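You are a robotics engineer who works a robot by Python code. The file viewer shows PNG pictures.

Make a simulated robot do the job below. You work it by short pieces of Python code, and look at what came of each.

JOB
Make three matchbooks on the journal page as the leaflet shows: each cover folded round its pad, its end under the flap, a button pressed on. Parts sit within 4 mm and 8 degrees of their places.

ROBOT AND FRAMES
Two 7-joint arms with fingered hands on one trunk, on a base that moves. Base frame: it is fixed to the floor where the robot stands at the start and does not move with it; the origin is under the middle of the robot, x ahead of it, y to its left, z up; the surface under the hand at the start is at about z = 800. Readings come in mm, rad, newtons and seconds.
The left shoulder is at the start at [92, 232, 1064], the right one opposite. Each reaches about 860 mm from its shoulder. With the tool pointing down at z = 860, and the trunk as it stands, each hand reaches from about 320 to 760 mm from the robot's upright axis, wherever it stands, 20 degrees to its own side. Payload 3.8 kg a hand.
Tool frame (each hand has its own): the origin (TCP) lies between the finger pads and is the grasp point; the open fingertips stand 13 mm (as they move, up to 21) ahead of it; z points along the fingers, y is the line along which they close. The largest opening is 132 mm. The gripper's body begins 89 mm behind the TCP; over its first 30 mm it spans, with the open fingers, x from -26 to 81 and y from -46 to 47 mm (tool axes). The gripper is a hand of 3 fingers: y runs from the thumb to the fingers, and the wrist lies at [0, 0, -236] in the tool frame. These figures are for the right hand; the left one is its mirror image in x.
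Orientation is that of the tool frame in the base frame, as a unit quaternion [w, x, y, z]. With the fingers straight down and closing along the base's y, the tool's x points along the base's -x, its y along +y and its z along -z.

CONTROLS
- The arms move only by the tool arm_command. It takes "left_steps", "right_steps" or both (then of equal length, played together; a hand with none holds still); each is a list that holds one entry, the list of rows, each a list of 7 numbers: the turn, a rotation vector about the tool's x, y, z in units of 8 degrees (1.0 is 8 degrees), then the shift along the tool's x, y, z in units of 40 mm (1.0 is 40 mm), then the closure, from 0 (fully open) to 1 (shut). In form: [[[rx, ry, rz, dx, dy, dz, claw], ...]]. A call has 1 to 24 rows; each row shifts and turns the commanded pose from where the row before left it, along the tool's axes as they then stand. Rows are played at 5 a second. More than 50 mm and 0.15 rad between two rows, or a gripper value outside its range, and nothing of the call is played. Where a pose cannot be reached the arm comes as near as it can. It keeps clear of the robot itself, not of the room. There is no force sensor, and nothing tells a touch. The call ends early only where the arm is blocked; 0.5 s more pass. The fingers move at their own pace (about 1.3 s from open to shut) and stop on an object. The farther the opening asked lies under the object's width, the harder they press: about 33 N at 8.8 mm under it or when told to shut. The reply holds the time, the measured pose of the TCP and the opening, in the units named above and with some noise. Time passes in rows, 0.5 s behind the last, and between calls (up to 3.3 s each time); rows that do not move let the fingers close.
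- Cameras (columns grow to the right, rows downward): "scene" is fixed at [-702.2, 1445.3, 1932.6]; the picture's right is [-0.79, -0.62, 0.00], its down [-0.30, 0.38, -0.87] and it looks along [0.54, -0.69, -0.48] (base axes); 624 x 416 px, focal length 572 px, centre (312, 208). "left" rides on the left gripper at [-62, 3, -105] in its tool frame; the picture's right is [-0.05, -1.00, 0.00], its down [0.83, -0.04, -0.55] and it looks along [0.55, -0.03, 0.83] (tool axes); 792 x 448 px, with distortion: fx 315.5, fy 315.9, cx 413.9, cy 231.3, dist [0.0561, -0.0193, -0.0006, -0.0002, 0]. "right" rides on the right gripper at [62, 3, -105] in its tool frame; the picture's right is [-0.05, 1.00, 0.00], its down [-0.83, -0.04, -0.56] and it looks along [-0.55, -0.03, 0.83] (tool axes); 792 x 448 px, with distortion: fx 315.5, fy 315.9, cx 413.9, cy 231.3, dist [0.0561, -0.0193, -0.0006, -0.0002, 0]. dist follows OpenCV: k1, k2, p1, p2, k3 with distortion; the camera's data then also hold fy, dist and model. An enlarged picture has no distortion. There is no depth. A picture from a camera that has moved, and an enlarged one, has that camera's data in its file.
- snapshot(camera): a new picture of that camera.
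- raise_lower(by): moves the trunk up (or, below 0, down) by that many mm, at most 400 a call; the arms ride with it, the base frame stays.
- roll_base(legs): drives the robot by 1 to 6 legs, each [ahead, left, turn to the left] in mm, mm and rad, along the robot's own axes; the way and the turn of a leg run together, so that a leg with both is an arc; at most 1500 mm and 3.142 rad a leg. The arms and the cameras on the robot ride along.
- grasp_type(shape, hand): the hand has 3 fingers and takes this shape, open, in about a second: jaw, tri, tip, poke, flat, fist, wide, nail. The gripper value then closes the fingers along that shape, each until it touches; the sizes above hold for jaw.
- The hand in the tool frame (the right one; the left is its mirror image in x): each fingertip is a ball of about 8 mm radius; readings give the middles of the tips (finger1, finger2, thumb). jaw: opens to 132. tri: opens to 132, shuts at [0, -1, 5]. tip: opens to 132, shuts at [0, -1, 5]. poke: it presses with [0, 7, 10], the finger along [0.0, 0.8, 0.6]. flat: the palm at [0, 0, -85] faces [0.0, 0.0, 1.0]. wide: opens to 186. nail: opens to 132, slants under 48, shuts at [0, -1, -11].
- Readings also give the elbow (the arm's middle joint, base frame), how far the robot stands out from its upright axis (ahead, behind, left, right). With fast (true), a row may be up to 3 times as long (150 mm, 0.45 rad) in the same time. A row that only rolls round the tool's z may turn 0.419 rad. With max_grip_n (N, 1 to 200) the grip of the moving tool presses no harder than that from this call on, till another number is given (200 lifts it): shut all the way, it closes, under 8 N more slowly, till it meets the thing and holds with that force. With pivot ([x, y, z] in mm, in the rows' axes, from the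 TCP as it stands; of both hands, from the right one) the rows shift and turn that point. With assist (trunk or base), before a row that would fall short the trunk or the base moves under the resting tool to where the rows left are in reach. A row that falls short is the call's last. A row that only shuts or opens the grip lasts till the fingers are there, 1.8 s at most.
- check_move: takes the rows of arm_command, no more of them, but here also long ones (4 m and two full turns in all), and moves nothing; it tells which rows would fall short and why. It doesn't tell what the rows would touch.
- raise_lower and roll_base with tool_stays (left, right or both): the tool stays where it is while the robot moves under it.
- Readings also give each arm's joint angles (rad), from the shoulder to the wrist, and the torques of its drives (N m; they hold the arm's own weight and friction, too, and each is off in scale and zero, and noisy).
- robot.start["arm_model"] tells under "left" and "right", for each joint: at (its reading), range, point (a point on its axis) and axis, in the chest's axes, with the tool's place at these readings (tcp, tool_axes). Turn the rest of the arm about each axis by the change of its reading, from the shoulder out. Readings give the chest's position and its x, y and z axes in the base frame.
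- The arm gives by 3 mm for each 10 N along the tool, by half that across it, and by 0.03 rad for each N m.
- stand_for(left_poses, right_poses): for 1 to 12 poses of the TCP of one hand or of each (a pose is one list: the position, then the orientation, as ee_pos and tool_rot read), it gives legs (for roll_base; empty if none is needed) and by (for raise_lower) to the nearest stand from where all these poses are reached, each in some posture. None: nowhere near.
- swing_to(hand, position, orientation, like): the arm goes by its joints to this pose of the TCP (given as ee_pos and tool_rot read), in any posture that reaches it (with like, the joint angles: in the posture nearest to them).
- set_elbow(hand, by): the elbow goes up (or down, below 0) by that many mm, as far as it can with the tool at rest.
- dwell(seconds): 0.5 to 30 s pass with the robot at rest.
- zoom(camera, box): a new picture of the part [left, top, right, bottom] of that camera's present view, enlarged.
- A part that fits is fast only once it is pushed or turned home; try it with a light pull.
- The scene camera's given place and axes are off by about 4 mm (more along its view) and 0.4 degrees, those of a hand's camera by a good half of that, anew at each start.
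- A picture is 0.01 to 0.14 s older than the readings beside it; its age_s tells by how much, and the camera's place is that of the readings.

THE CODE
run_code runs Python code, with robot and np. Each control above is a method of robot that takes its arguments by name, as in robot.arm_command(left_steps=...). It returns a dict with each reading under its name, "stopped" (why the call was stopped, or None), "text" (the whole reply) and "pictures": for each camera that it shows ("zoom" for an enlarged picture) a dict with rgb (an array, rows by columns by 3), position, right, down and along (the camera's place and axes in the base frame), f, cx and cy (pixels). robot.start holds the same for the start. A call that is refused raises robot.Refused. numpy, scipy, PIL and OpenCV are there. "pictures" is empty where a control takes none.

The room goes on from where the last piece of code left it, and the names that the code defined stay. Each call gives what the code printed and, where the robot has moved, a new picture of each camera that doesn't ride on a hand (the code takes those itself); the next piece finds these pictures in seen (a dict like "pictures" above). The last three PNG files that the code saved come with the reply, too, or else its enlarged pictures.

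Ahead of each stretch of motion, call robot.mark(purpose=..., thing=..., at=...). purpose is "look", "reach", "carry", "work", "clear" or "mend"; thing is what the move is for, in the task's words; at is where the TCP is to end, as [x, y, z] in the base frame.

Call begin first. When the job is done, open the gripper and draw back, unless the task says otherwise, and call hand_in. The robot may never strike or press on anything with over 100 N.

Request:
begin()

```text
The code runs in /workdir/runs/start0.
time: 0.0
left_ee_pos: [372.3, 4.1, 1083.4]
left_tool_rot: [0.0, -0.001, 1.0, -0.001]
left_opening: 132.0
left_shape: jaw
left_fingertips: [[-12.2, 73.7, 5.0], [11.9, 73.4, 5.0], [-0.1, -74.8, 4.1]]
left_joint angles: [2.508, 0.81, -1.112, 1.756, -1.0, 1.841, 0.075]
left_joint torques: [10.9, 3.1, 4.08, -2.22, -0.11, -0.09, -0.03]
left_elbow: [366.7, 286.8, 1226.8]
right_ee_pos: [334.2, -286.2, 1000.2]
right_tool_rot: [0.0, 0.0, 1.0, 0.0]
right_opening: 131.6
right_shape: jaw
right_fingertips: [[11.3, 73.8, 5.0], [-11.6, 74.1, 4.4], [-0.7, -74.9, 3.6]]
right_joint angles: [0.45, 2.086, 0.586, 2.211, 2.246, -1.641, -0.613]
right_joint torques: [6.58, 7.2, 5.39, -2.93, -0.01, -0.04, 0.04]
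right_elbow: [146.3, -514.5, 1199.1]
trunk travel left (down, up): [-350.0, 132.0]
robot x, y, heading: [2.2, 3.6, 0.002]
stands out: [459.0, 280.0, 349.0, 590.0]
chest position: [46.4, -0.2, 1049.6]
chest axes: [[0.874, 0.0, -0.4859], [0.0, 1.0, 0.0], [0.4859, 0.0, 0.874]]
at 0 s; pictures: scene
```

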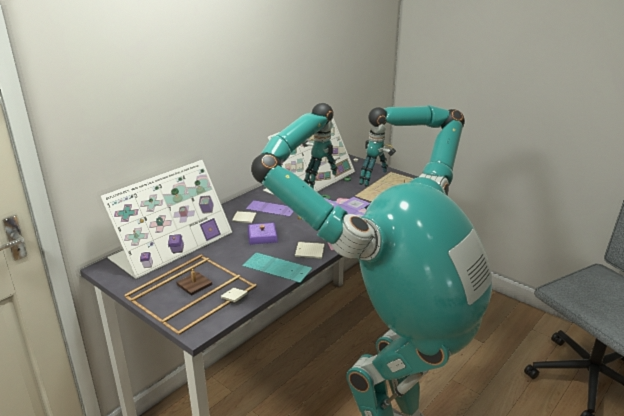

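```python
from PIL import Image
import os
def save(p,name):
    Image.fromarray(p['rgb']).save(name)
print(robot.start.keys())
r=robot.snapshot(camera='left'); save(r['pictures']['left'],'l.png'); PL0=r['pictures']['left']
r=robot.snapshot(camera='right'); save(r['pictures']['right'],'r.png'); PR0=r['pictures']['right']
print({k:v for k,v in PL0.items() if k!='rgb'})
r=robot.zoom(camera='scene',box=[80,130,430,363]); save(r['pictures']['zoom'],'z.png')
print({k:(v if k!='rgb' else v.shape) for k,v in r['pictures']['zoom'].items()})
```

```text
dict_keys(['stopped', 'text', 'time', 'left_ee_pos', 'left_tool_rot', 'left_opening', 'left_shape', 'left_fingertips', 'left_joint angles', 'left_joint torques', 'left_elbow', 'right_ee_pos', 'right_tool_rot', 'right_opening', 'right_shape', 'right_fingertips', 'right_joint angles', 'right_joint torques', 'right_elbow', 'trunk travel left (down, up)', 'robot x, y, heading', 'stands out', 'chest position', 'chest axes', 'pictures', 'arm_model'])
{'position': array([ 434.8,    7.6, 1187.8]), 'right': array([ 0.0538, -0.9986,  0.0019]), 'down': array([-0.8312, -0.0438,  0.5542]), 'along': array([-0.5534, -0.0314, -0.8324]), 'f': 315.5, 'cx': 413.9, 'cy': 231.3, 'fy': 315.9, 'dist': array([ 0.0561, -0.0193, -0.0006, -0.0002,  0.    ]), 'model': 'radial', 'age_s': 0.053}
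{'position': array([-702.2, 1445.3, 1932.6]), 'right': array([-0.7881, -0.6156,  0.    ]), 'down': array([-0.2983,  0.3819, -0.8747]), 'along': array([ 0.5385, -0.6893, -0.4846]), 'f': 1018.9, 'cx': 413.6, 'cy': 139.4, 'age_s': 0.024, 'rgb': (416, 624, 3)}
at 0 s; pictures: l.png, r.png, z.png
```

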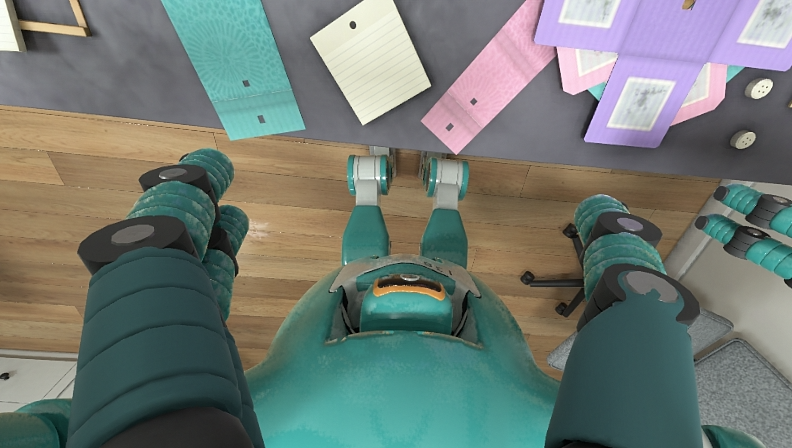

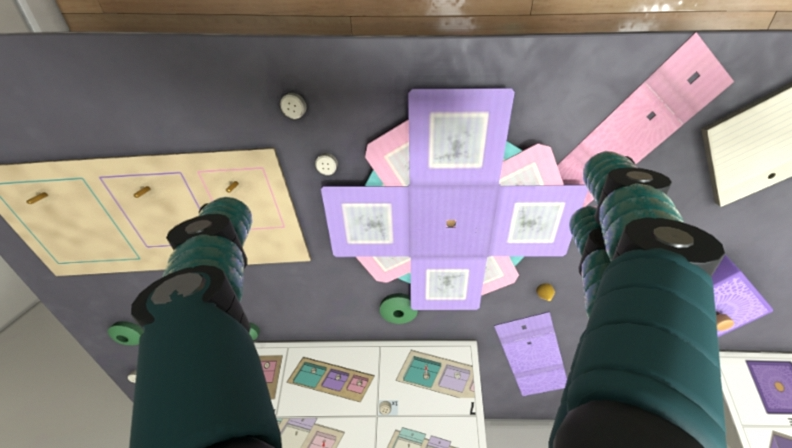

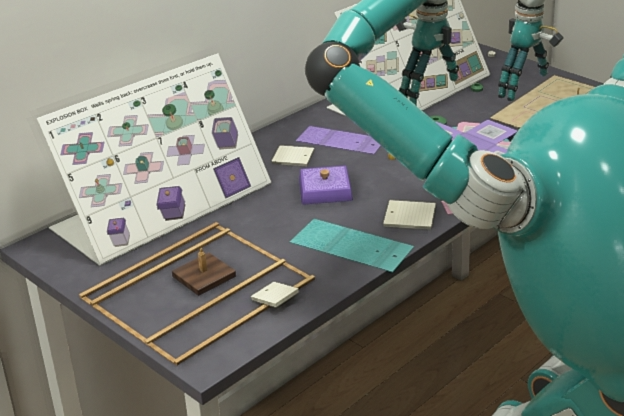

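```python
r=robot.zoom(camera='scene',box=[260,110,370,200]); save(r['pictures']['zoom'],'z1.png'); print(r['pictures']['zoom']['rgb'].shape)
r=robot.zoom(camera='right',box=[240,320,500,448]); p=r['pictures']['zoom']; Image.fromarray(p['rgb'][::-1,::-1]).save('z2.png'); print(p['rgb'].shape)
r=robot.zoom(camera='right',box=[0,60,360,340]); p=r['pictures']['zoom']; Image.fromarray(p['rgb'][::-1,::-1]).save('z3.png')
print({k:v for k,v in PR0.items() if k!='rgb'})
print(robot.start['arm_model'])
```

```text
(416, 624, 3)
(447, 792, 3)
{'position': array([ 271.9, -283. , 1105.3]), 'right': array([ 0.0524,  0.9986, -0.001 ]), 'down': array([ 0.831 , -0.0431,  0.5547]), 'along': array([ 0.5539, -0.0299, -0.8321]), 'f': 315.5, 'cx': 413.9, 'cy': 231.3, 'fy': 315.9, 'dist': array([ 0.0561, -0.0193, -0.0006, -0.0002,  0.    ]), 'model': 'radial', 'age_s': 0.034}
{'left': {'at': [2.50874, 0.80983, -1.1116, 1.75563, -1.00007, 1.84132, 0.07418], 'range': [[-1.15192, 2.96706], [-0.40143, 2.56563], [-2.56563, 2.56563], [0.03491, 2.51327], [-2.86234, 2.86234], [-2.00713, 2.00713], [-3.00197, 3.00197]], 'point': [[20.0, 173.9, 0.0], [32.1, 232.0, 35.2], [82.0, 257.0, 114.2], [195.6, 287.8, 309.0], [191.8, 198.7, 353.7], [153.0, 4.3, 394.2], [179.7, 4.2, 346.2]], 'axis': [[0.0, -0.9553, -0.2955], [-0.8063, -0.1748, 0.5651], [-0.5163, -0.2582, -0.8166], [0.8507, -0.2645, -0.4542], [0.1918, 0.9608, -0.2001], [0.8714, -0.073, 0.4851], [-0.4863, 0.0009, 0.8738]], 'slides': [False, False, False, False, False, False, False], 'tcp': [267.9, 4.1, 187.7], 'tool_axes': [[-0.8738, -0.0012, -0.4863], [-0.0006, 1.0, -0.0013], [0.4863, -0.0009, -0.8738]]}, 'right': {'at': [0.45099, 2.08654, 0.58713, 2.21151, 2.24694, -1.64113, -0.61296], 'range': [[-1.15192, 2.96706], [-0.40143, 2.56563], [-2.56563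, 2.56563], [0.03491, 2.51327], [-2.86234, 2.86234], [-2.00713, 2.00713], [-3.00197, 3.00197]], 'point': [[20.0, -173.9, 0.0], [28.9, -242.3, 1.9], [19.9, -327.1, 47.7], [14.0, -514.0, 177.3], [65.4, -450.7, 234.7], [160.0, -285.6, 303.5], [186.7, -285.6, 255.5]], 'axis': [[0.0, -0.9553, 0.2955], [-0.9, -0.1288, -0.4164], [-0.0933, -0.8763, 0.4727], [-0.853, 0.3152, 0.416], [0.4674, 0.8159, 0.3403], [0.7149, -0.5753, 0.3975], [0.486, 0.0, -0.874]], 'slides': [False, False, False, False, False, False, False], 'tcp': [274.8, -285.6, 97.0], 'tool_axes': [[-0.874, 0.0001, -0.486], [0.0001, 1.0, 0.0001], [0.486, 0.0, -0.874]]}}
at 0 s; pictures: z1.png, z2.png, z3.png
```

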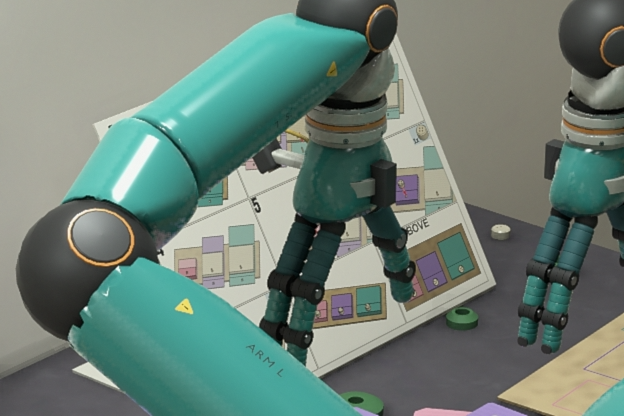

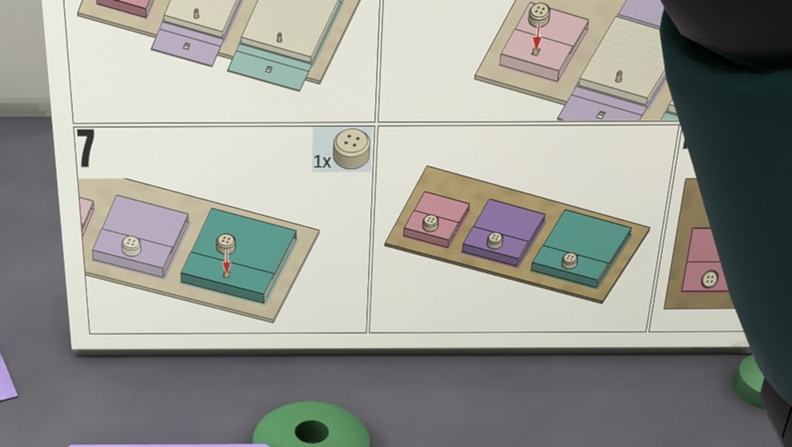

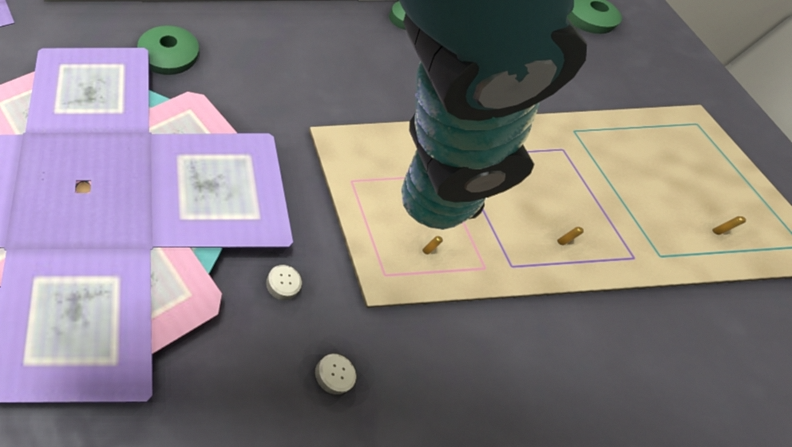

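```python
import cv2
from scipy.spatial.transform import Rotation as Rot
def cam_R(p): return np.array([p['right'],p['down'],p['along']],float)
def proj(p,P):
    P=np.asarray(P,float); sh=P.shape[:-1]; P=P.reshape(-1,3)
    c=(P-np.array(p['position']))@cam_R(p).T
    x=c[:,0]/c[:,2]; y=c[:,1]/c[:,2]
    if 'dist' in p and p['dist'] is not None:
        k1,k2,p1,p2,k3=p['dist']; r2=x*x+y*y
        s=1+k1*r2+k2*r2*r2+k3*r2**3
        bad=r2>3.0
        x,y=x*s+2*p1*x*y+p2*(r2+2*x*x), y*s+p1*(r2+2*y*y)+2*p2*x*y
        x[bad]=1e3
    u=p['f']*x+p['cx']; v=p.get('fy',p['f'])*y+p['cy']
    u[c[:,2]<=0]=-1e4
    return np.stack([u,v],-1).reshape(*sh,2)
def ray(p,uv):
    u,v=uv
    x=(u-p['cx'])/p['f']; y=(v-p['cy'])/p.get('fy',p['f'])
    if 'dist' in p and p['dist'] is not None:
        q=cv2.undistortPointsIter(np.array([[[x,y]]],float),np.eye(3),np.array(p['dist'],float),None,None,(3,50,1e-9))[0,0]; x,y=q
    d=np.array([x,y,1.0])@cam_R(p); return d/np.linalg.norm(d)
def onz(p,uv,z=800):
    d=ray(p,uv); o=np.array(p['position'],float); return o+d*(z-o[2])/d[2]
def tri(obs):
    A=np.zeros((3,3)); b=np.zeros(3)
    for p,uv in obs:
        d=ray(p,uv); M=np.eye(3)-np.outer(d,d); A+=M; b+=M@np.array(p['position'],float)
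    X=np.linalg.solve(A,b)
    res=[np.linalg.norm(np.cross(X-np.array(p['position']),ray(p,uv))) for p,uv in obs]
    return X,res
def ortho(p,x0,x1,y0,y1,z=800,s=1.0,grid=50,name=None):
    # picture: up = +x, left = +y
    xs=np.arange(x1,x0,-1/s); ys=np.arange(y1,y0,-1/s)
    X,Y=np.meshgrid(xs,ys,indexing='ij')
    uv=proj(p,np.stack([X,Y,np.full_like(X,z)],-1)).astype(np.float32)
    im=cv2.remap(p['rgb'],uv[...,0],uv[...,1],cv2.INTER_CUBIC)
    im=np.ascontiguousarray(im)
    if grid:
        ov=im.copy()
        for x in np.arange(np.ceil(x0/grid)*grid,x1,grid):
            r=int(round((x1-x)*s)); cv2.line(ov,(0,r),(im.shape[1],r),(255,255,0),1)
        for y in np.arange(np.ceil(y0/grid)*grid,y1,grid):
            c=int(round((y1-y)*s)); cv2.line(ov,(c,0),(c,im.shape[0]),(255,255,0),1)
        im=cv2.addWeighted(im,0.75,ov,0.25,0)
        for x in np.arange(np.ceil(x0/grid)*grid,x1,grid):
            r=int(round((x1-x)*s)); cv2.putText(im,str(int(x)),(2,r-2),0,0.35,(255,0,0),1)
        for y in np.arange(np.ceil(y0/grid)*grid,y1,grid):
            c=int(round((y1-y)*s)); cv2.putText(im,str(int(y)),(c+2,10),0,0.35,(255,0,0),1)
    if name: Image.fromarray(im).save(name)
    return im
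r=robot.zoom(camera='scene',box=[80,130,430,363]); S0=r['pictures']['zoom']
ortho(S0,200,800,-600,700,name='o1.png')
ortho(PR0,200,800,-800,200,name='o2.png')
ortho(PL0,200,600,-400,500,name='o3.png');
```

```text
at 0 s; pictures: o1.png, o2.png, o3.png
```

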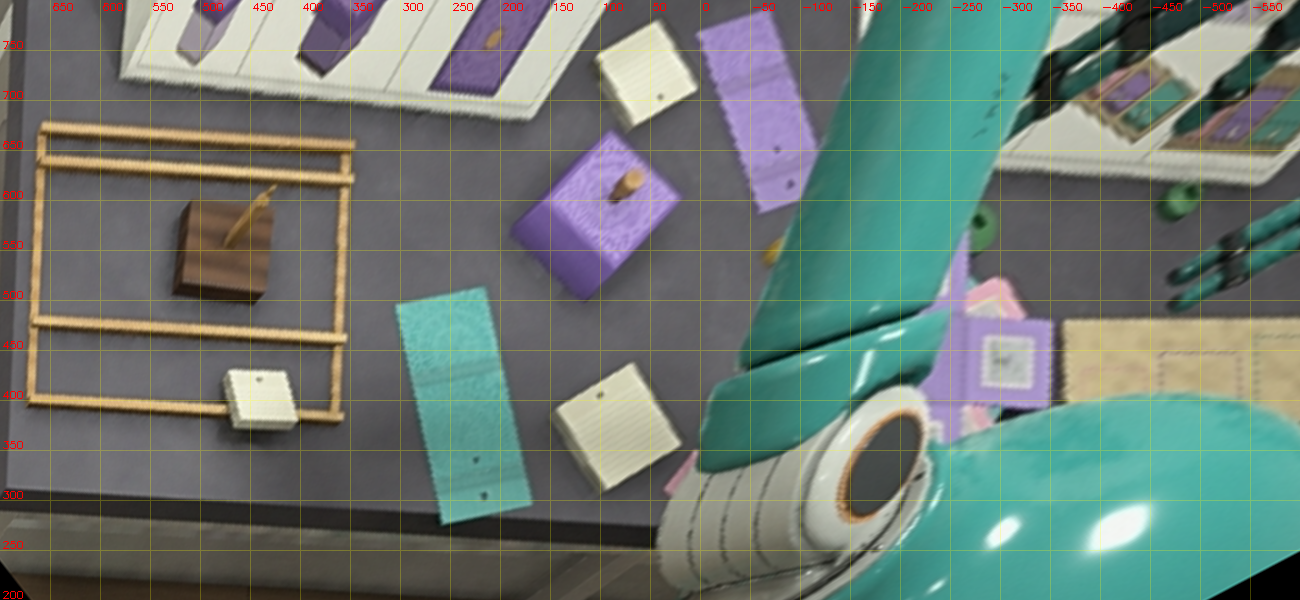

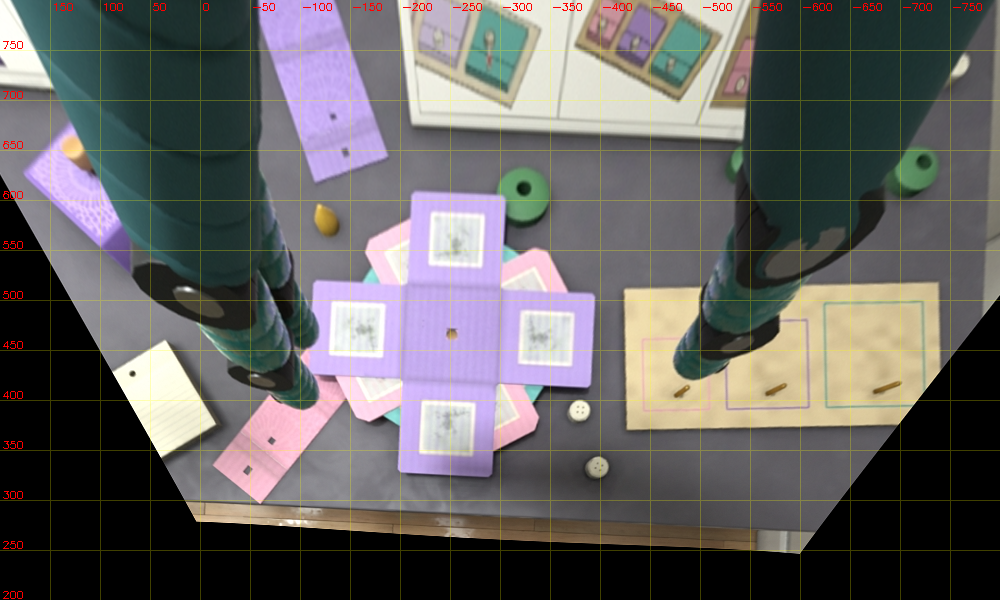

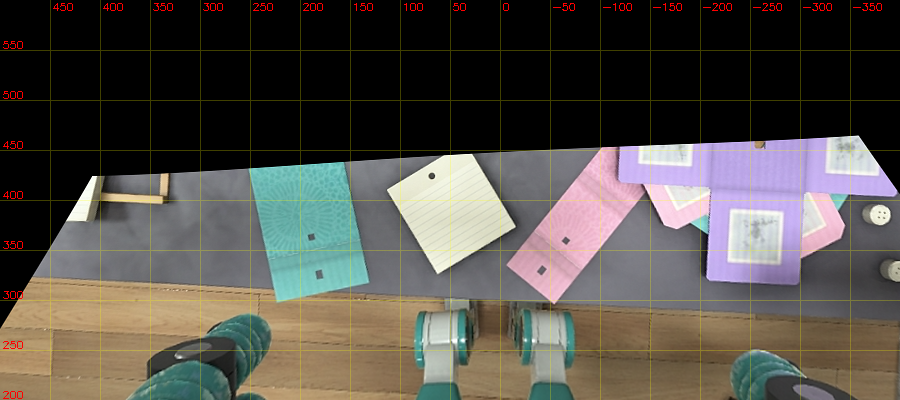

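```python
def zoom(cam,box,name=None,flip=False):
    r=robot.zoom(camera=cam,box=[int(b) for b in box]); p=r['pictures']['zoom']
    if name: Image.fromarray(p['rgb'][::-1,::-1] if flip else p['rgb']).save(name)
    return p
Z1=zoom('scene',[230,230,334,299],'z1.png')
Z2=zoom('left',[150,0,450,170],'z2.png')
Z3=zoom('right',[530,10,792,220],'z3.png')
```

```text
at 0 s; pictures: z1.png, z2.png, z3.png
```

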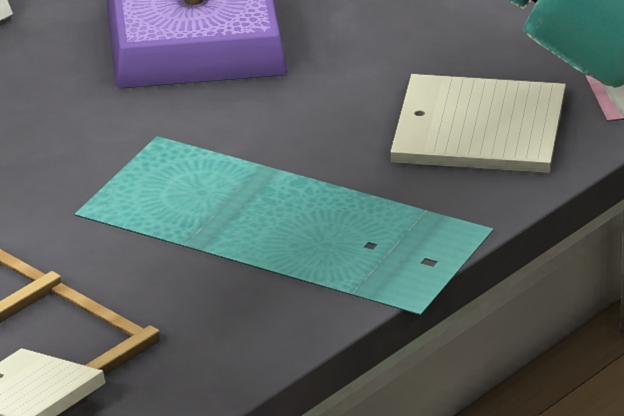

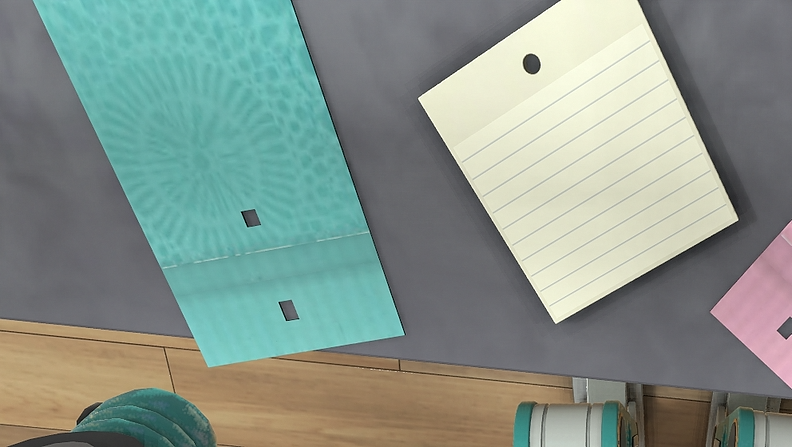

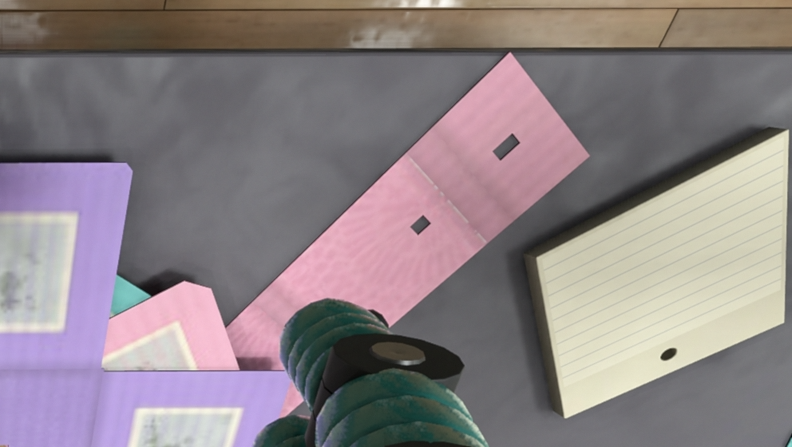

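```python
np.set_printoptions(precision=1,suppress=True,linewidth=160)
print('teal hole',tri([(Z1,(370.5,245.5)),(Z2,(250.5,217.5))]))
print('teal slot',tri([(Z1,(429,262.5)),(Z2,(289,310))]))
print('teal c1',tri([(Z1,(493,229)),(Z2,(404,335))]))
print('teal c2',tri([(Z1,(421,314)),(Z2,(209,367))]))
print('pad hole',tri([(Z1,(419,113)),(Z2,(531.5,63.5)),(Z3,(668.5,354))]))
print('pad c',tri([(Z1,(391,152)),(Z2,(418,98)),(Z3,(784,323))]))
print('pad c',tri([(Z1,(550,163)),(Z2,(556,323))]))
print('pad c',tri([(Z1,(565,83)),(Z2,(738,220)),(Z3,(538,257))]))
print('pink c',tri([(Z2,(710,312)),(Z3,(590,155))]))
print('pink hole',tri([(PL0,(473,101)),(Z3,(420,225))]))
print('pink slot',tri([(PL0,(449.5,127)),(Z3,(506,147))]))
```

```text
teal hole (array([359.4, 200. , 776.9]), [np.float64(0.61373069468741), np.float64(0.6137306946874135)])
teal slot (array([320.8, 191.8, 777.3]), [np.float64(1.8316178460141503), np.float64(1.831617846014131)])
teal c1 (array([312.5, 140.5, 776.2]), [np.float64(3.0611118105375215), np.float64(3.061111810537398)])
teal c2 (array([291.7, 235.3, 779.2]), [np.float64(1.6187704225659607), np.float64(1.6187704225658504)])
pad hole (array([426.2,  75.5, 785.4]), [np.float64(6.3625708349428125), np.float64(5.456802290597252), np.float64(8.477773211453444)])
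pad c (array([411.8, 121.2, 786.2]), [np.float64(6.198999742144619), np.float64(4.664042082911156), np.float64(8.591762186395966)])
pad c (array([324.1,  67.9, 779.8]), [np.float64(4.376640750972617), np.float64(4.376640750972877)])
pad c (array([374.9,  -9.4, 785.5]), [np.float64(7.020506676883276), np.float64(8.174603435079304), np.float64(7.806724874648989)])
pink c (array([335. ,  -7.2, 795.8]), [np.float64(1.3632818692008475), np.float64(1.363281869200818)])
pink hole (array([360.2, -66.8, 794.9]), [np.float64(1.4267607134869853), np.float64(1.426760713486983)])
pink slot (array([330. , -42.9, 795.7]), [np.float64(1.5544760908884152), np.float64(1.5544760908884023)])
at 0 s; pictures: none, as the robot has not moved
```

```python
Z4=zoom('scene',[215,185,319,254],'z1.png')
Z5=zoom('scene',[165,250,269,319],'z2.png')
Z6=zoom('right',[470,290,640,420],'z3.png',flip=True)
```

```text
at 0 s; pictures: z1.png, z2.png, z3.png
```

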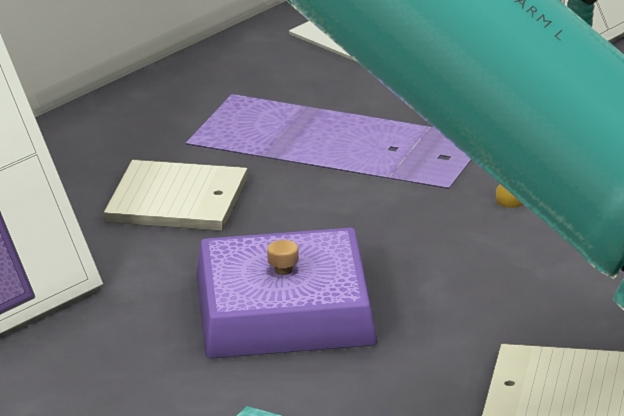

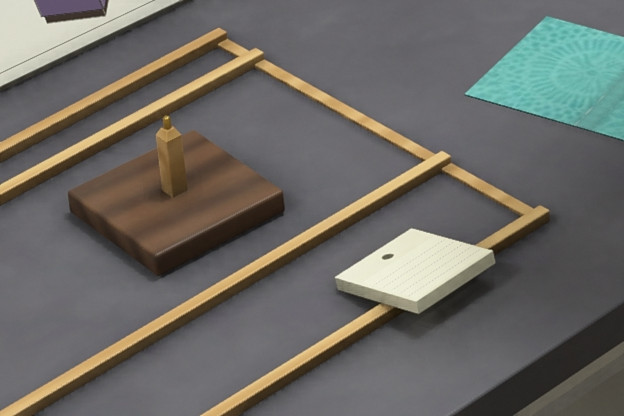

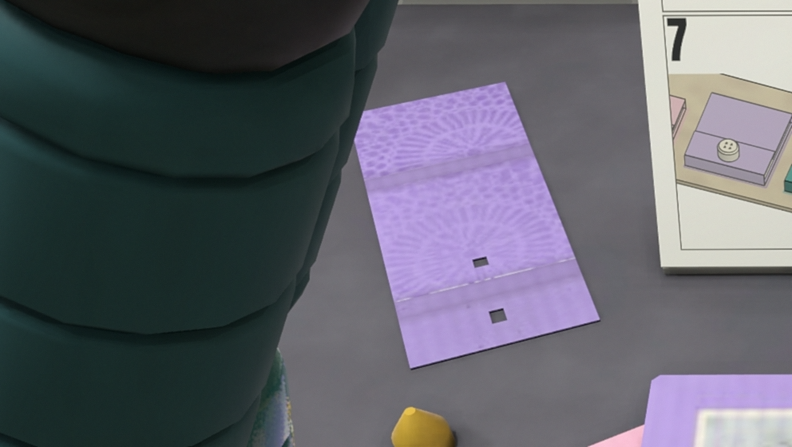

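```python
from scipy.spatial.transform import Slerp
def q2R(q): return Rot.from_quat([q[1],q[2],q[3],q[0]])
def R2q(R):
    q=R.as_quat(); return [float(q[3]),float(q[0]),float(q[1]),float(q[2])]
DOWN=q2R([0,0,1,0])
def Rz(d): return Rot.from_euler('z',d,degrees=True)
def Ry(d): return Rot.from_euler('y',d,degrees=True)
def Rx(d): return Rot.from_euler('x',d,degrees=True)
last=robot.start
CMD={h:dict(p=np.array(last[h+'_ee_pos'],float),R=q2R(last[h+'_tool_rot']),c=0.0) for h in('left','right')}
def meas(h,r=None):
    r=r or last
    return np.array(r[h+'_ee_pos'],float),q2R(r[h+'_tool_rot'])
def resync(h):
    CMD[h]['p'],CMD[h]['R']=meas(h)
def plan(h,wps,v=45,w=0.14,start=None):
    # wps: list of dict(p,R,c,n,v); returns list of poses
    s=start or CMD[h]; p,R,c=np.array(s['p'],float),s['R'],s['c']; out=[]
    for wp in wps:
        p1=np.array(wp.get('p',p),float); R1=wp.get('R',R); c1=wp.get('c',c)
        rv=(R.inv()*R1).as_rotvec()
        n=max(1,int(np.ceil(max(np.linalg.norm(p1-p)/wp.get('v',v),np.linalg.norm(rv)/wp.get('w',w))-1e-9)),wp.get('n',1))
        for i in range(1,n+1):
            t=i/n
            out.append(dict(p=p+(p1-p)*t,R=R*Rot.from_rotvec(rv*t),c=(c1 if wp.get('cnow') else c+(c1-c)*t)))
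        p,R,c=p1,R1,c1
    return out
def rows_of(start,poses):
    p,R=start['p'],start['R']; rows=[]
    for q in poses:
        d=R.inv().apply(q['p']-p)/40; rv=(R.inv()*q['R']).as_rotvec()/np.radians(8)
        rows.append([float(x) for x in list(rv)+list(d)]+[float(np.clip(q['c'],0,1))]); p,R=q['p'],q['R']
    return rows
def report(hs=('left','right')):
    for h in hs:
        p,R=meas(h); e=p-CMD[h]['p']; er=np.degrees((R*CMD[h]['R'].inv()).as_rotvec())
        print(h,'p',p,'err',e,'rot err',er,'open',last[h+'_opening'],'q',np.round(last[h+'_joint angles'],2).tolist(),'elbow',last[h+'_elbow'])
    print('t',last['time'],'stopped',last['stopped'],'base',last['robot x, y, heading'],'chest',last['chest position'])
def play(left=None,right=None,quiet=False,**kw):
    global last
    P={h:list(x) for h,x in(('left',left),('right',right)) if x}
    n=max(len(x) for x in P.values())
    for h in P: P[h]+= [P[h][-1]]*(n-len(P[h]))
    k=int(np.ceil(n/24)); m=int(np.ceil(n/k))
    for i in range(0,n,m):
        a={h+'_steps':[rows_of(CMD[h],P[h][i:i+m])] for h in P}
        last=robot.arm_command(**a,**kw)
        for h in P: CMD[h]=dict(P[h][min(i+m,n)-1])
        if last['stopped']:
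            print('STOPPED',last['stopped']); print(last['text']); break
    if not quiet: report(list(P))
    return last
def go(h,wps,v=45,w=0.14,**kw):
    return play(**{h:plan(h,wps,v,w)},**kw)
def chk(h,wps,start=None):
    ps=plan(h,wps,v=1e9,w=2.5,start=start)
    r=robot.check_move(**{h+'_steps':[rows_of(CMD[h],ps)]}); return r['text']
def snap(cam,name=None,flip=False):
    global last
    r=robot.snapshot(camera=cam); p=r['pictures'][cam]
    if name: Image.fromarray(p['rgb'][::-1,::-1] if flip else p['rgb']).save(name)
    return p
wp=[dict(p=[400,-320,1020],R=Rz(-10)*Ry(-35)*DOWN)]
print(chk('right',wp))
robot.mark(purpose='look',thing='leaflet',at=[400,-320,1020])
go('right',wp)
print(last['text'])
PR1=snap('right','r.png',True)
```

```text
every row is in reach
right fingertips at the last pose, as now bent (base frame): [[406.0, -245.0, 1009.0], [425.0, -249.0, 1023.0], [389.0, -394.0, 1017.0]]
right p [ 400.5 -319.4 1020.6] err [0.5 0.6 0.6] rot err [ 0.2  0.  -0.2] open 131.6 q [0.59, 1.78, 0.67, 2.45, 1.66, -1.7, -0.32] elbow [147.1, -548.9, 1111.2]
t 1.5 stopped None base [2.2, 3.6, 0.002] chest [46.5, -0.4, 1049.6]
time: 1.5
left_ee_pos: [372.3, 3.9, 1083.4]
left_tool_rot: [0.0, -0.001, 1.0, 0.0]
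left_opening: 132.0
left_shape: jaw
left_fingertips: [[-12.2, 73.7, 5.0], [11.9, 73.4, 5.0], [-0.1, -74.8, 4.1]]
left_joint angles: [2.508, 0.81, -1.112, 1.756, -1.0, 1.841, 0.075]
left_joint torques: [11.55, 2.76, 4.07, -2.24, -0.1, -0.05, -0.03]
left_elbow: [366.7, 286.8, 1226.8]
right_ee_pos: [400.5, -319.4, 1020.6]
right_tool_rot: [0.299, 0.085, 0.95, -0.025]
right_opening: 131.6
right_shape: jaw
right_fingertips: [[11.3, 73.8, 5.0], [-11.6, 74.1, 4.4], [-0.7, -74.9, 3.6]]
right_joint angles: [0.588, 1.78, 0.667, 2.45, 1.663, -1.702, -0.318]
right_joint torques: [5.15, 8.22, 4.8, -2.59, -0.53, 0.23, 0.04]
right_elbow: [147.1, -548.9, 1111.2]
right joints allow a turn about the tool's z of: [3.316, -2.618]
trunk travel left (down, up): [-350.0, 132.0]
robot x, y, heading: [2.2, 3.6, 0.002]
stands out: [459.0, 280.0, 349.0, 614.0]
chest position: [46.5, -0.4, 1049.6]
chest axes: [[0.874, 0.0001, -0.4859], [0.0, 1.0, 0.0002], [0.4859, -0.0002, 0.874]]
at 2 s; pictures: scene, r.png
```

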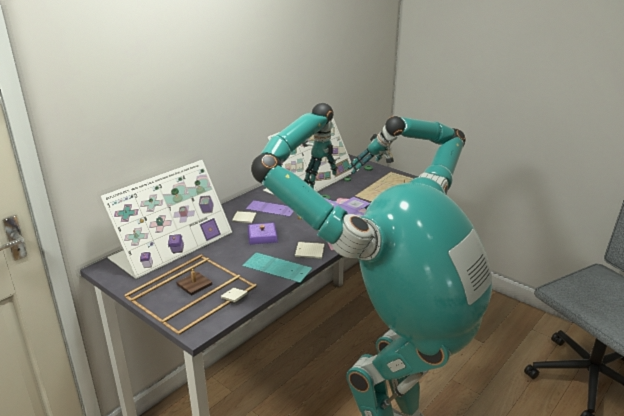

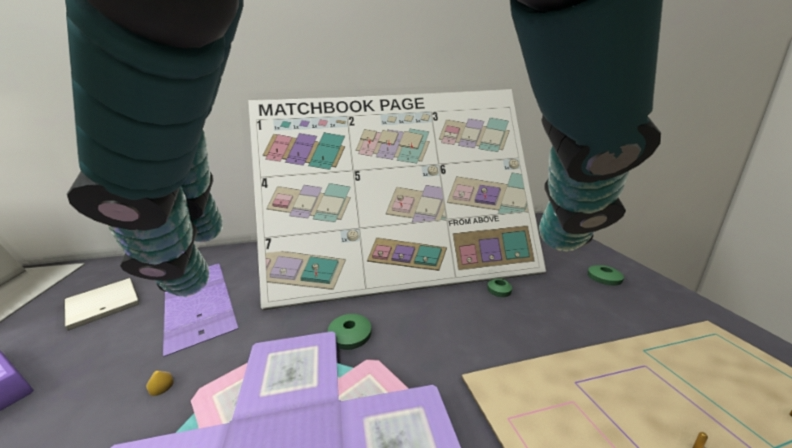

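```python
def zf(cam,box,name):
    # box given in the flipped picture
    l,t,r_,b=box
    return zoom(cam,[792-r_,448-b,792-l,448-t],name,True)
zf('right',[250,105,440,180],'z1.png');
zf('right',[400,100,540,179],'z2.png');
zf('right',[250,165,450,245],'z3.png');
```

```text
at 2 s; pictures: z1.png, z2.png, z3.png
```

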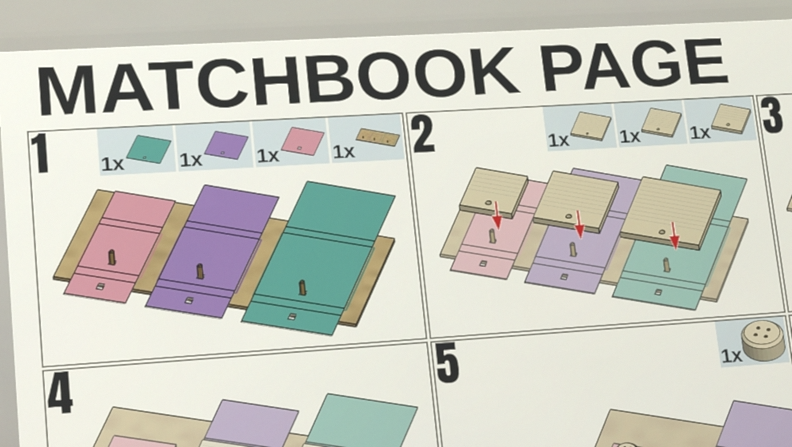

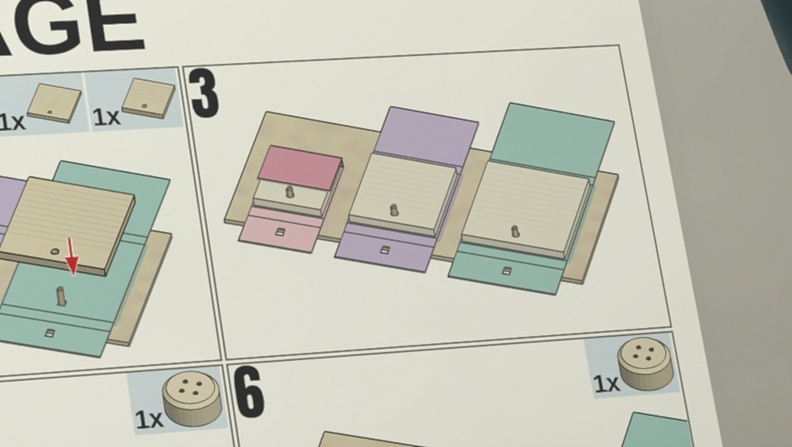

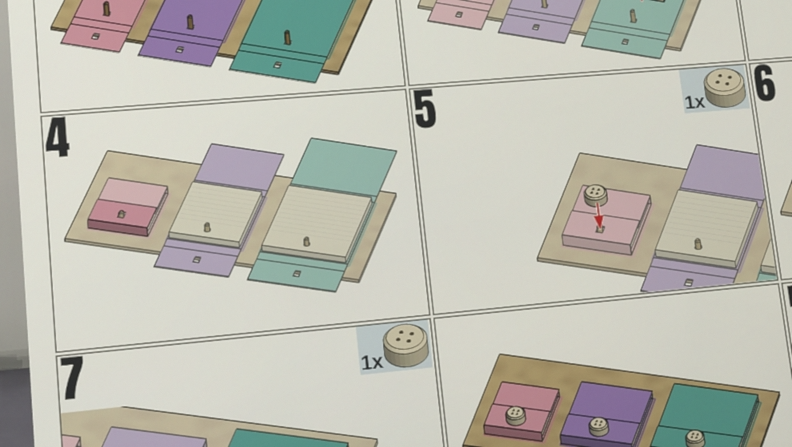

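```python
zf('right',[425,150,545,220],'z1.png');
zf('right',[430,210,550,280],'z2.png');
zf('right',[250,110,370,178],'z3.png');
```

```text
at 2 s; pictures: z1.png, z2.png, z3.png
```

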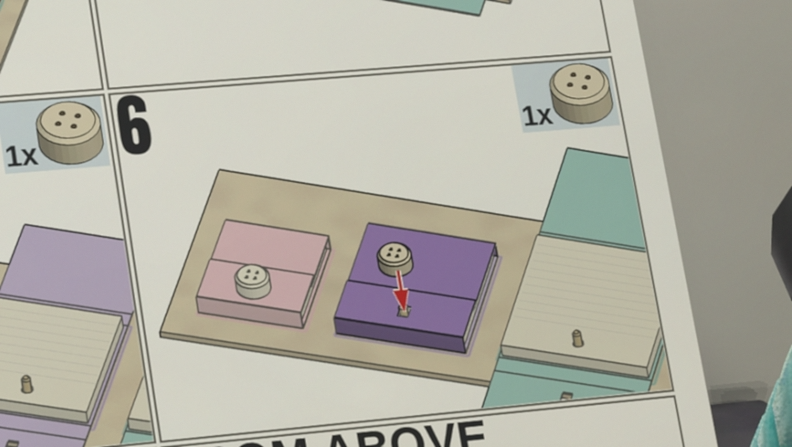

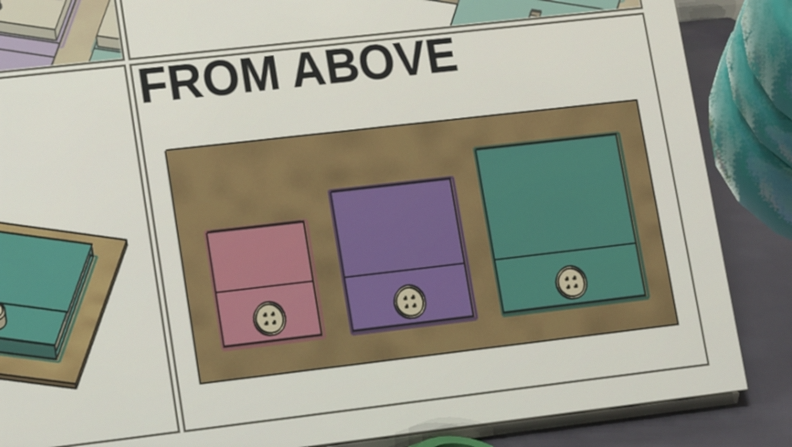

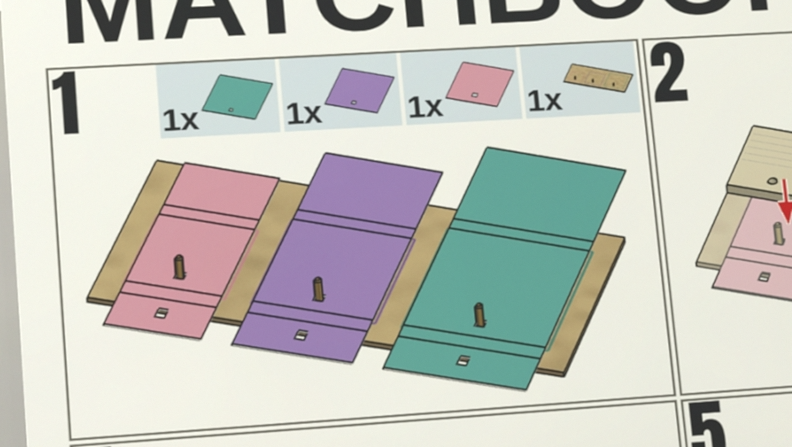

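```python
Z7=zf('right',[50,250,250,363],'z1.png');
Z8=zf('right',[450,290,792,448],'z2.png');
Z9=zoom('scene',[340,140,444,209],'z3.png');
```

```text
at 2 s; pictures: z1.png, z2.png, z3.png
```

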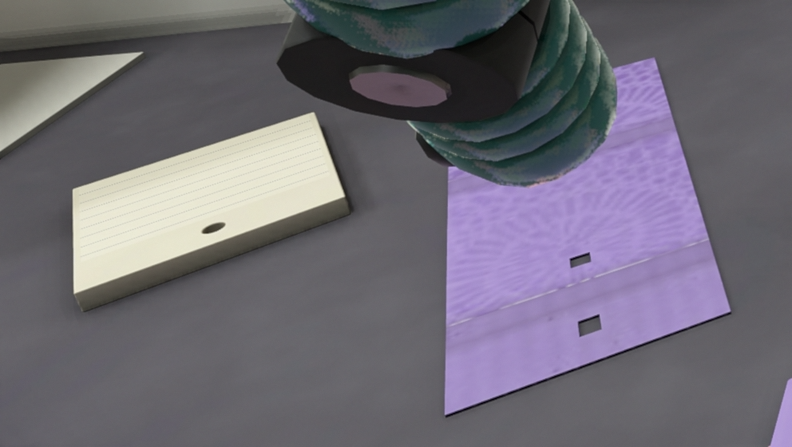

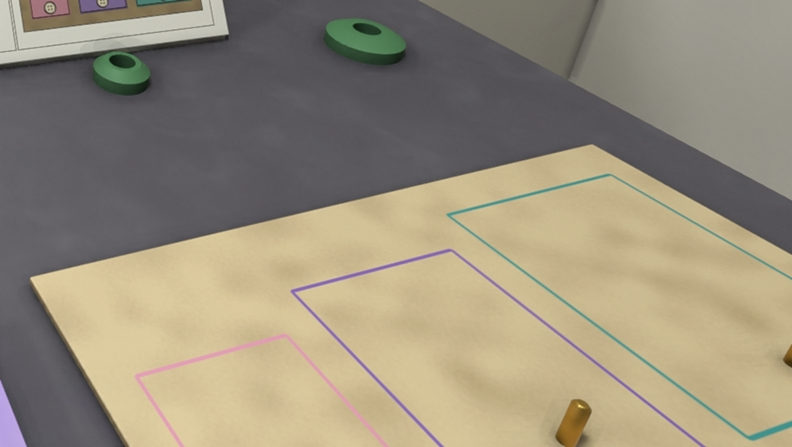

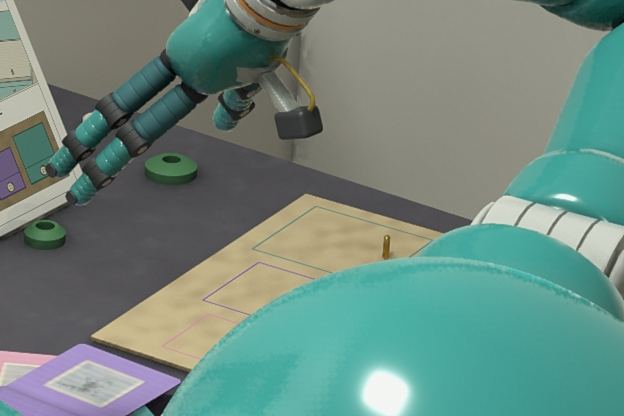

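```python
zoom('left',[560,170,700,249],'z1.png');
zoom('left',[670,165,792,265],'z2.png');
zoom('scene',[290,140,394,209],'z3.png');
S=seen['scene']
for nm,uv in [('chair base',(570,370)),('chair wheel',(530,372)),('chair wheel',(545,338)),('chair wheel',(600,410)),('wall base',(520,298)),('wall base',(560,318)),('table leg',(341,285)),('backwall base',(160,390))]:
    print(nm,onz(S,uv,0))
print('seat',onz(S,(535,290),470),onz(S,(590,330),470),onz(S,(600,265),470))
```

```text
chair base [-443.2 -820.8    0. ]
chair wheel [-302.1 -694.6    0. ]
chair wheel [-280.  -967.5    0. ]
chair wheel [-614.8 -659.6   -0. ]
wall base [  -66.6 -1204.2     0. ]
wall base [ -290.5 -1168.      0. ]
table leg [ 768. -701.    0.]
backwall base [951.7 422.3   0. ]
seat [-251.1 -651.6  470. ] [-502.9 -531.3  470. ] [ -416.8 -1013.8   470. ]
at 2 s; pictures: z1.png, z2.png, z3.png
```

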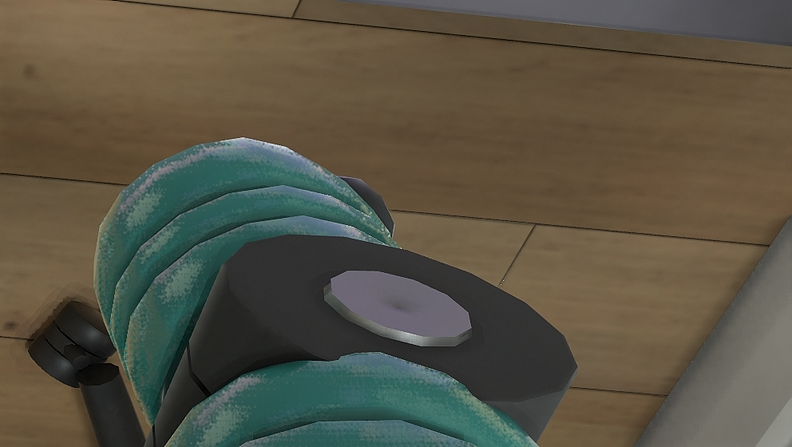

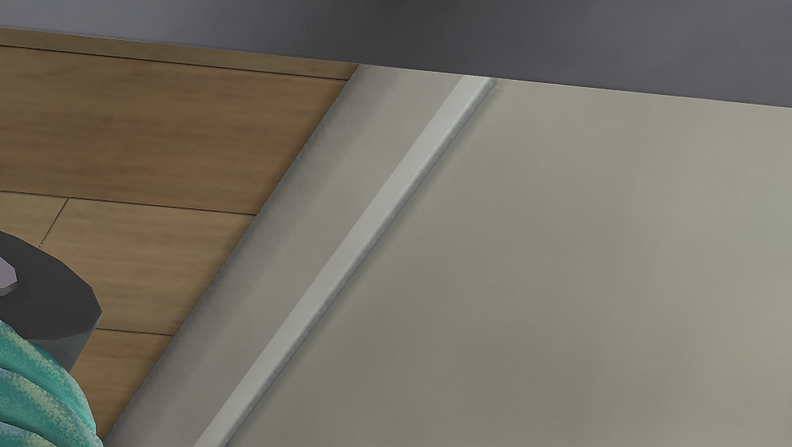

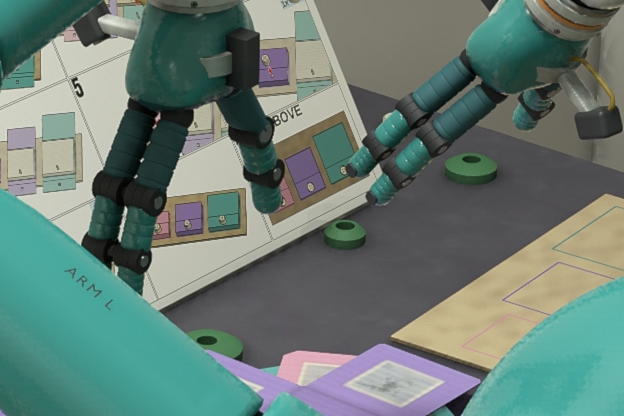

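```python
def pose(p,R): return [float(x) for x in p]+R2q(R)
def sf(**k):
    r=robot.stand_for(**k); return r['text']
print('edge pink',sf(right_poses=[pose([275,-55,800],DOWN)]))
print('edge pink + peg1',sf(right_poses=[pose([275,-55,800],DOWN),pose([385,-86,810],Rz(-38)*DOWN),pose([420,-478,815],DOWN)]))
print('purple',sf(right_poses=[pose([710,-120,810],Rz(18)*DOWN)]))
print('purple all',sf(right_poses=[pose([710,-120,810],Rz(18)*DOWN),pose([275,-55,800],DOWN),pose([420,-567,815],DOWN)]))
print('teal all R',sf(right_poses=[pose([410,200,810],Rz(10)*DOWN),pose([285,200,800],DOWN),pose([420,-675,815],DOWN)]))
print('teal R',sf(right_poses=[pose([410,200,810],Rz(10)*DOWN),pose([285,200,800],DOWN)]))
print('teal L',sf(left_poses=[pose([410,200,810],Rz(190)*DOWN),pose([285,200,800],Rz(180)*DOWN)]))
print(chk('right',[dict(p=[385,-86,810],R=Rz(-38)*DOWN),dict(p=[320,-55,810],R=DOWN),dict(p=[275,-55,800])]))
print(chk('right',[dict(p=[710,-120,810],R=Rz(18)*DOWN)]))
print(chk('right',[dict(p=[420,-675,815],R=DOWN)]))
```

```text
edge pink legs: []
by: 0.0
edge pink + peg1 legs: []
by: 100.0
purple legs: [[150.0, 0.0, 0.0]]
by: 0.0
purple all legs: [[75.0, -75.0, 0.0], [0.0, 0.0, 0.524]]
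by: -300.0
teal all R legs: [[75.0, 0.0, 0.0]]
by: 0.0
teal R legs: [[0.0, 75.0, 0.0]]
by: 0.0
teal L legs: []
by: 100.0
right hand would fall short: row 1, 2, 3 (row 1: joint 2 at its end (1 is at the shoulder); short by 71.0 mm and 0.175 rad; another posture of the arm reaches the last pose; with assist the robot looks for a place from which the rows are in reach)
right fingertips at the last pose, as now bent (base frame): [[263.0, 20.0, 795.0], [287.0, 20.0, 795.0], [275.0, -129.0, 796.0]]
right hand would fall short: row 1 (row 1: joint 2 at its end (1 is at the shoulder); short by 182.0 mm and 0.332 rad; the last pose is in reach with the trunk moved by -50.0 mm; with assist the robot looks for a place from which the rows are in reach)
right fingertips at the last pose, as now bent (base frame): [[676.0, -53.0, 805.0], [698.0, -45.0, 805.0], [733.0, -191.0, 806.0]]
every row is in reach
right fingertips at the last pose, as now bent (base frame): [[408.0, -600.0, 810.0], [432.0, -600.0, 810.0], [420.0, -749.0, 811.0]]
at 2 s; pictures: scene
```

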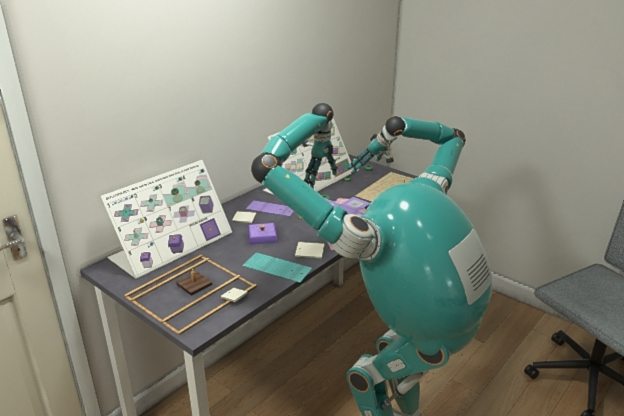

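```python
from scipy.optimize import least_squares
AM=robot.start['arm_model']
def chest(r=None):
    r=r or last
    return np.array(r['chest position'],float),np.array(r['chest axes'],float).T
def fk(h,q,ch=None,pts=False):
    m=AM[h]; R=np.eye(3); t=np.zeros(3); P=[]; A=[]
    for i in range(7):
        a=np.array(m['axis'][i]); a=a/np.linalg.norm(a); p=np.array(m['point'][i])
        P.append(R@p+t); A.append(R@a)
        Ri=cv2.Rodrigues(a*(q[i]-m['at'][i]))[0]
        t=R@(p-Ri@p)+t; R=R@Ri
    tcp=R@np.array(m['tcp'])+t; T=R@np.array(m['tool_axes']).T
    cp,cR=ch or chest()
    if pts: return cR@tcp+cp,cR@T,np.array(P)@cR.T+cp,np.array(A)@cR.T
    return cR@tcp+cp,cR@T
for h in('left','right'):
    p,T,P,A=fk(h,last[h+'_joint angles'],pts=True); print(p,last[h+'_ee_pos'],P[3],last[h+'_elbow'])
LO=np.array(AM['right']['range'])[:,0]; HI=np.array(AM['right']['range'])[:,1]
def ik(h,p,R,q0,ch=None,wc=0.0,it=60):
    q=np.array(q0,float); Rm=R.as_matrix(); mid=(LO+HI)/2
    for k in range(it):
        pp,T,P,A=fk(h,q,ch,True)
        e=np.r_[(p-pp)/300,Rot.from_matrix(Rm@T.T).as_rotvec()]
        J=np.r_[np.cross(A,pp-P).T/300,A.T]
        Jp=J.T@np.linalg.inv(J@J.T+1e-4*np.eye(6))
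        dq=Jp@e
        if wc and k<it-10:
            x=(q-mid)/((HI-LO)/2); dq+= (np.eye(7)-Jp@J)@(-wc*x**5/((HI-LO)/2))
        n=np.abs(dq).max()
        if n>0.3: dq*=0.3/n
        q=np.clip(q+dq,LO+0.03,HI-0.03)
        if not wc and np.linalg.norm(e)<1e-4: break
    return q,np.linalg.norm(e[:3])*300,np.linalg.norm(e[3:])
def margin(q): return np.min(np.minimum(q-LO,HI-q))
def sols(h,p,R,ch=None,n=30,seed=0):
    rng=np.random.default_rng(seed); out=[]
    for i in range(n):
        q,e,er=ik(h,np.array(p,float),R,LO+(HI-LO)*rng.random(7),ch,wc=0.5,it=70)
        if e<1 and er<0.01 and not any(np.abs(q-o).max()<0.3 for o in out): out.append(q)
    out.sort(key=lambda q:-margin(q))
    for q in out: print('  ',np.round(q,2).tolist(),'m %.2f'%margin(q),'elbow',fk(h,q,ch,True)[2][3])
    return out
for nm,p,R in [('pink',[385,-86,810],Rz(-38)*DOWN),('edge',[275,-55,800],DOWN),('peg1',[420,-478,815],DOWN),('peg3',[420,-675,815],DOWN),('teal',[410,200,810],Rz(10)*DOWN),('purple',[680,-110,810],Rz(18)*DOWN)]:
    print(nm); sols('right',p,R,n=16)
```

```text
[ 371.9    3.8 1083.1] [372.3, 3.9, 1083.4] [ 367.7  287.4 1224.5] [366.7, 286.8, 1226.8]
[ 400.2 -319.9 1020.9] [400.5, -319.4, 1020.6] [ 145.8 -549.5 1111.2] [147.1, -548.9, 1111.2]
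pink
   [2.07, 1.02, -1.48, 2.23, -1.53, 1.38, -2.4] m 0.28 elbow [ 379.3 -379.7 1102.2]
edge
   [1.55, 0.62, -0.96, 2.48, 1.42, -1.98, 0.5] m 0.03 elbow [ 381.  -310.4  922.4]
peg1
   [-0.11, 1.87, 0.44, 1.82, -1.36, 1.32, 1.91] m 0.69 elbow [ 137.4 -548.4 1118.7]
   [1.61, 1.96, -1.34, 1.91, -1.35, 1.26, 1.91] m 0.61 elbow [ 141.3 -544.2 1136.9]
   [0.64, 2.0, -0.41, 1.87, 1.88, -1.2, -1.26] m 0.57 elbow [ 144.7 -537.1 1151.8]
   [0.48, 2.04, -0.29, 1.86, -1.22, 1.16, 1.87] m 0.53 elbow [ 147.5 -532.  1161.9]
   [2.19, 0.21, 1.91, 1.91, 1.53, 1.48, -0.07] m 0.53 elbow [ 412.2 -180.2 1077.4]
peg3
   [1.53, 1.89, -1.44, 1.19, -1.14, 1.3, 1.2] m 0.68 elbow [ 159.8 -545.  1120.4]
   [0.87, 1.86, -0.72, 1.16, -1.17, 1.34, 1.22] m 0.67 elbow [ 155.5 -548.1 1109.1]
   [0.56, 1.81, -0.32, 1.14, -1.27, 1.4, 1.24] m 0.61 elbow [ 150.7 -552.1 1093. ]
   [0.55, 1.81, -0.3, 1.14, 1.87, -1.4, -1.9] m 0.60 elbow [ 150.4 -552.3 1092.2]
   [1.98, 0.81, 1.91, 1.18, 1.52, 1.53, 0.02] m 0.48 elbow [ 383.7 -378.4 1062.2]
   [-0.41, 2.09, 0.22, 1.07, -0.79, 1.17, 1.08] m 0.47 elbow [ 180.6 -524.1 1147.9]
teal
   [2.37, 0.13, -1.64, 1.25, -1.24, 1.29, 2.95] m 0.06 elbow [ 376.2  -87.7 1120.2]
purple
   [2.05, 0.59, -1.44, 0.74, 1.69, -1.5, -1.29] m 0.50 elbow [ 416.9 -251.1 1062.5]
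   [2.05, 0.59, -1.44, 0.74, -1.45, 1.5, 1.85] m 0.50 elbow [ 416.9 -251.1 1062.3]
   [2.15, -0.11, 1.72, 0.74, -1.45, -1.6, -2.06] m 0.29 elbow [ 381.9  -87.6 1041.6]
at 2 s; pictures: none, as the robot has not moved
```

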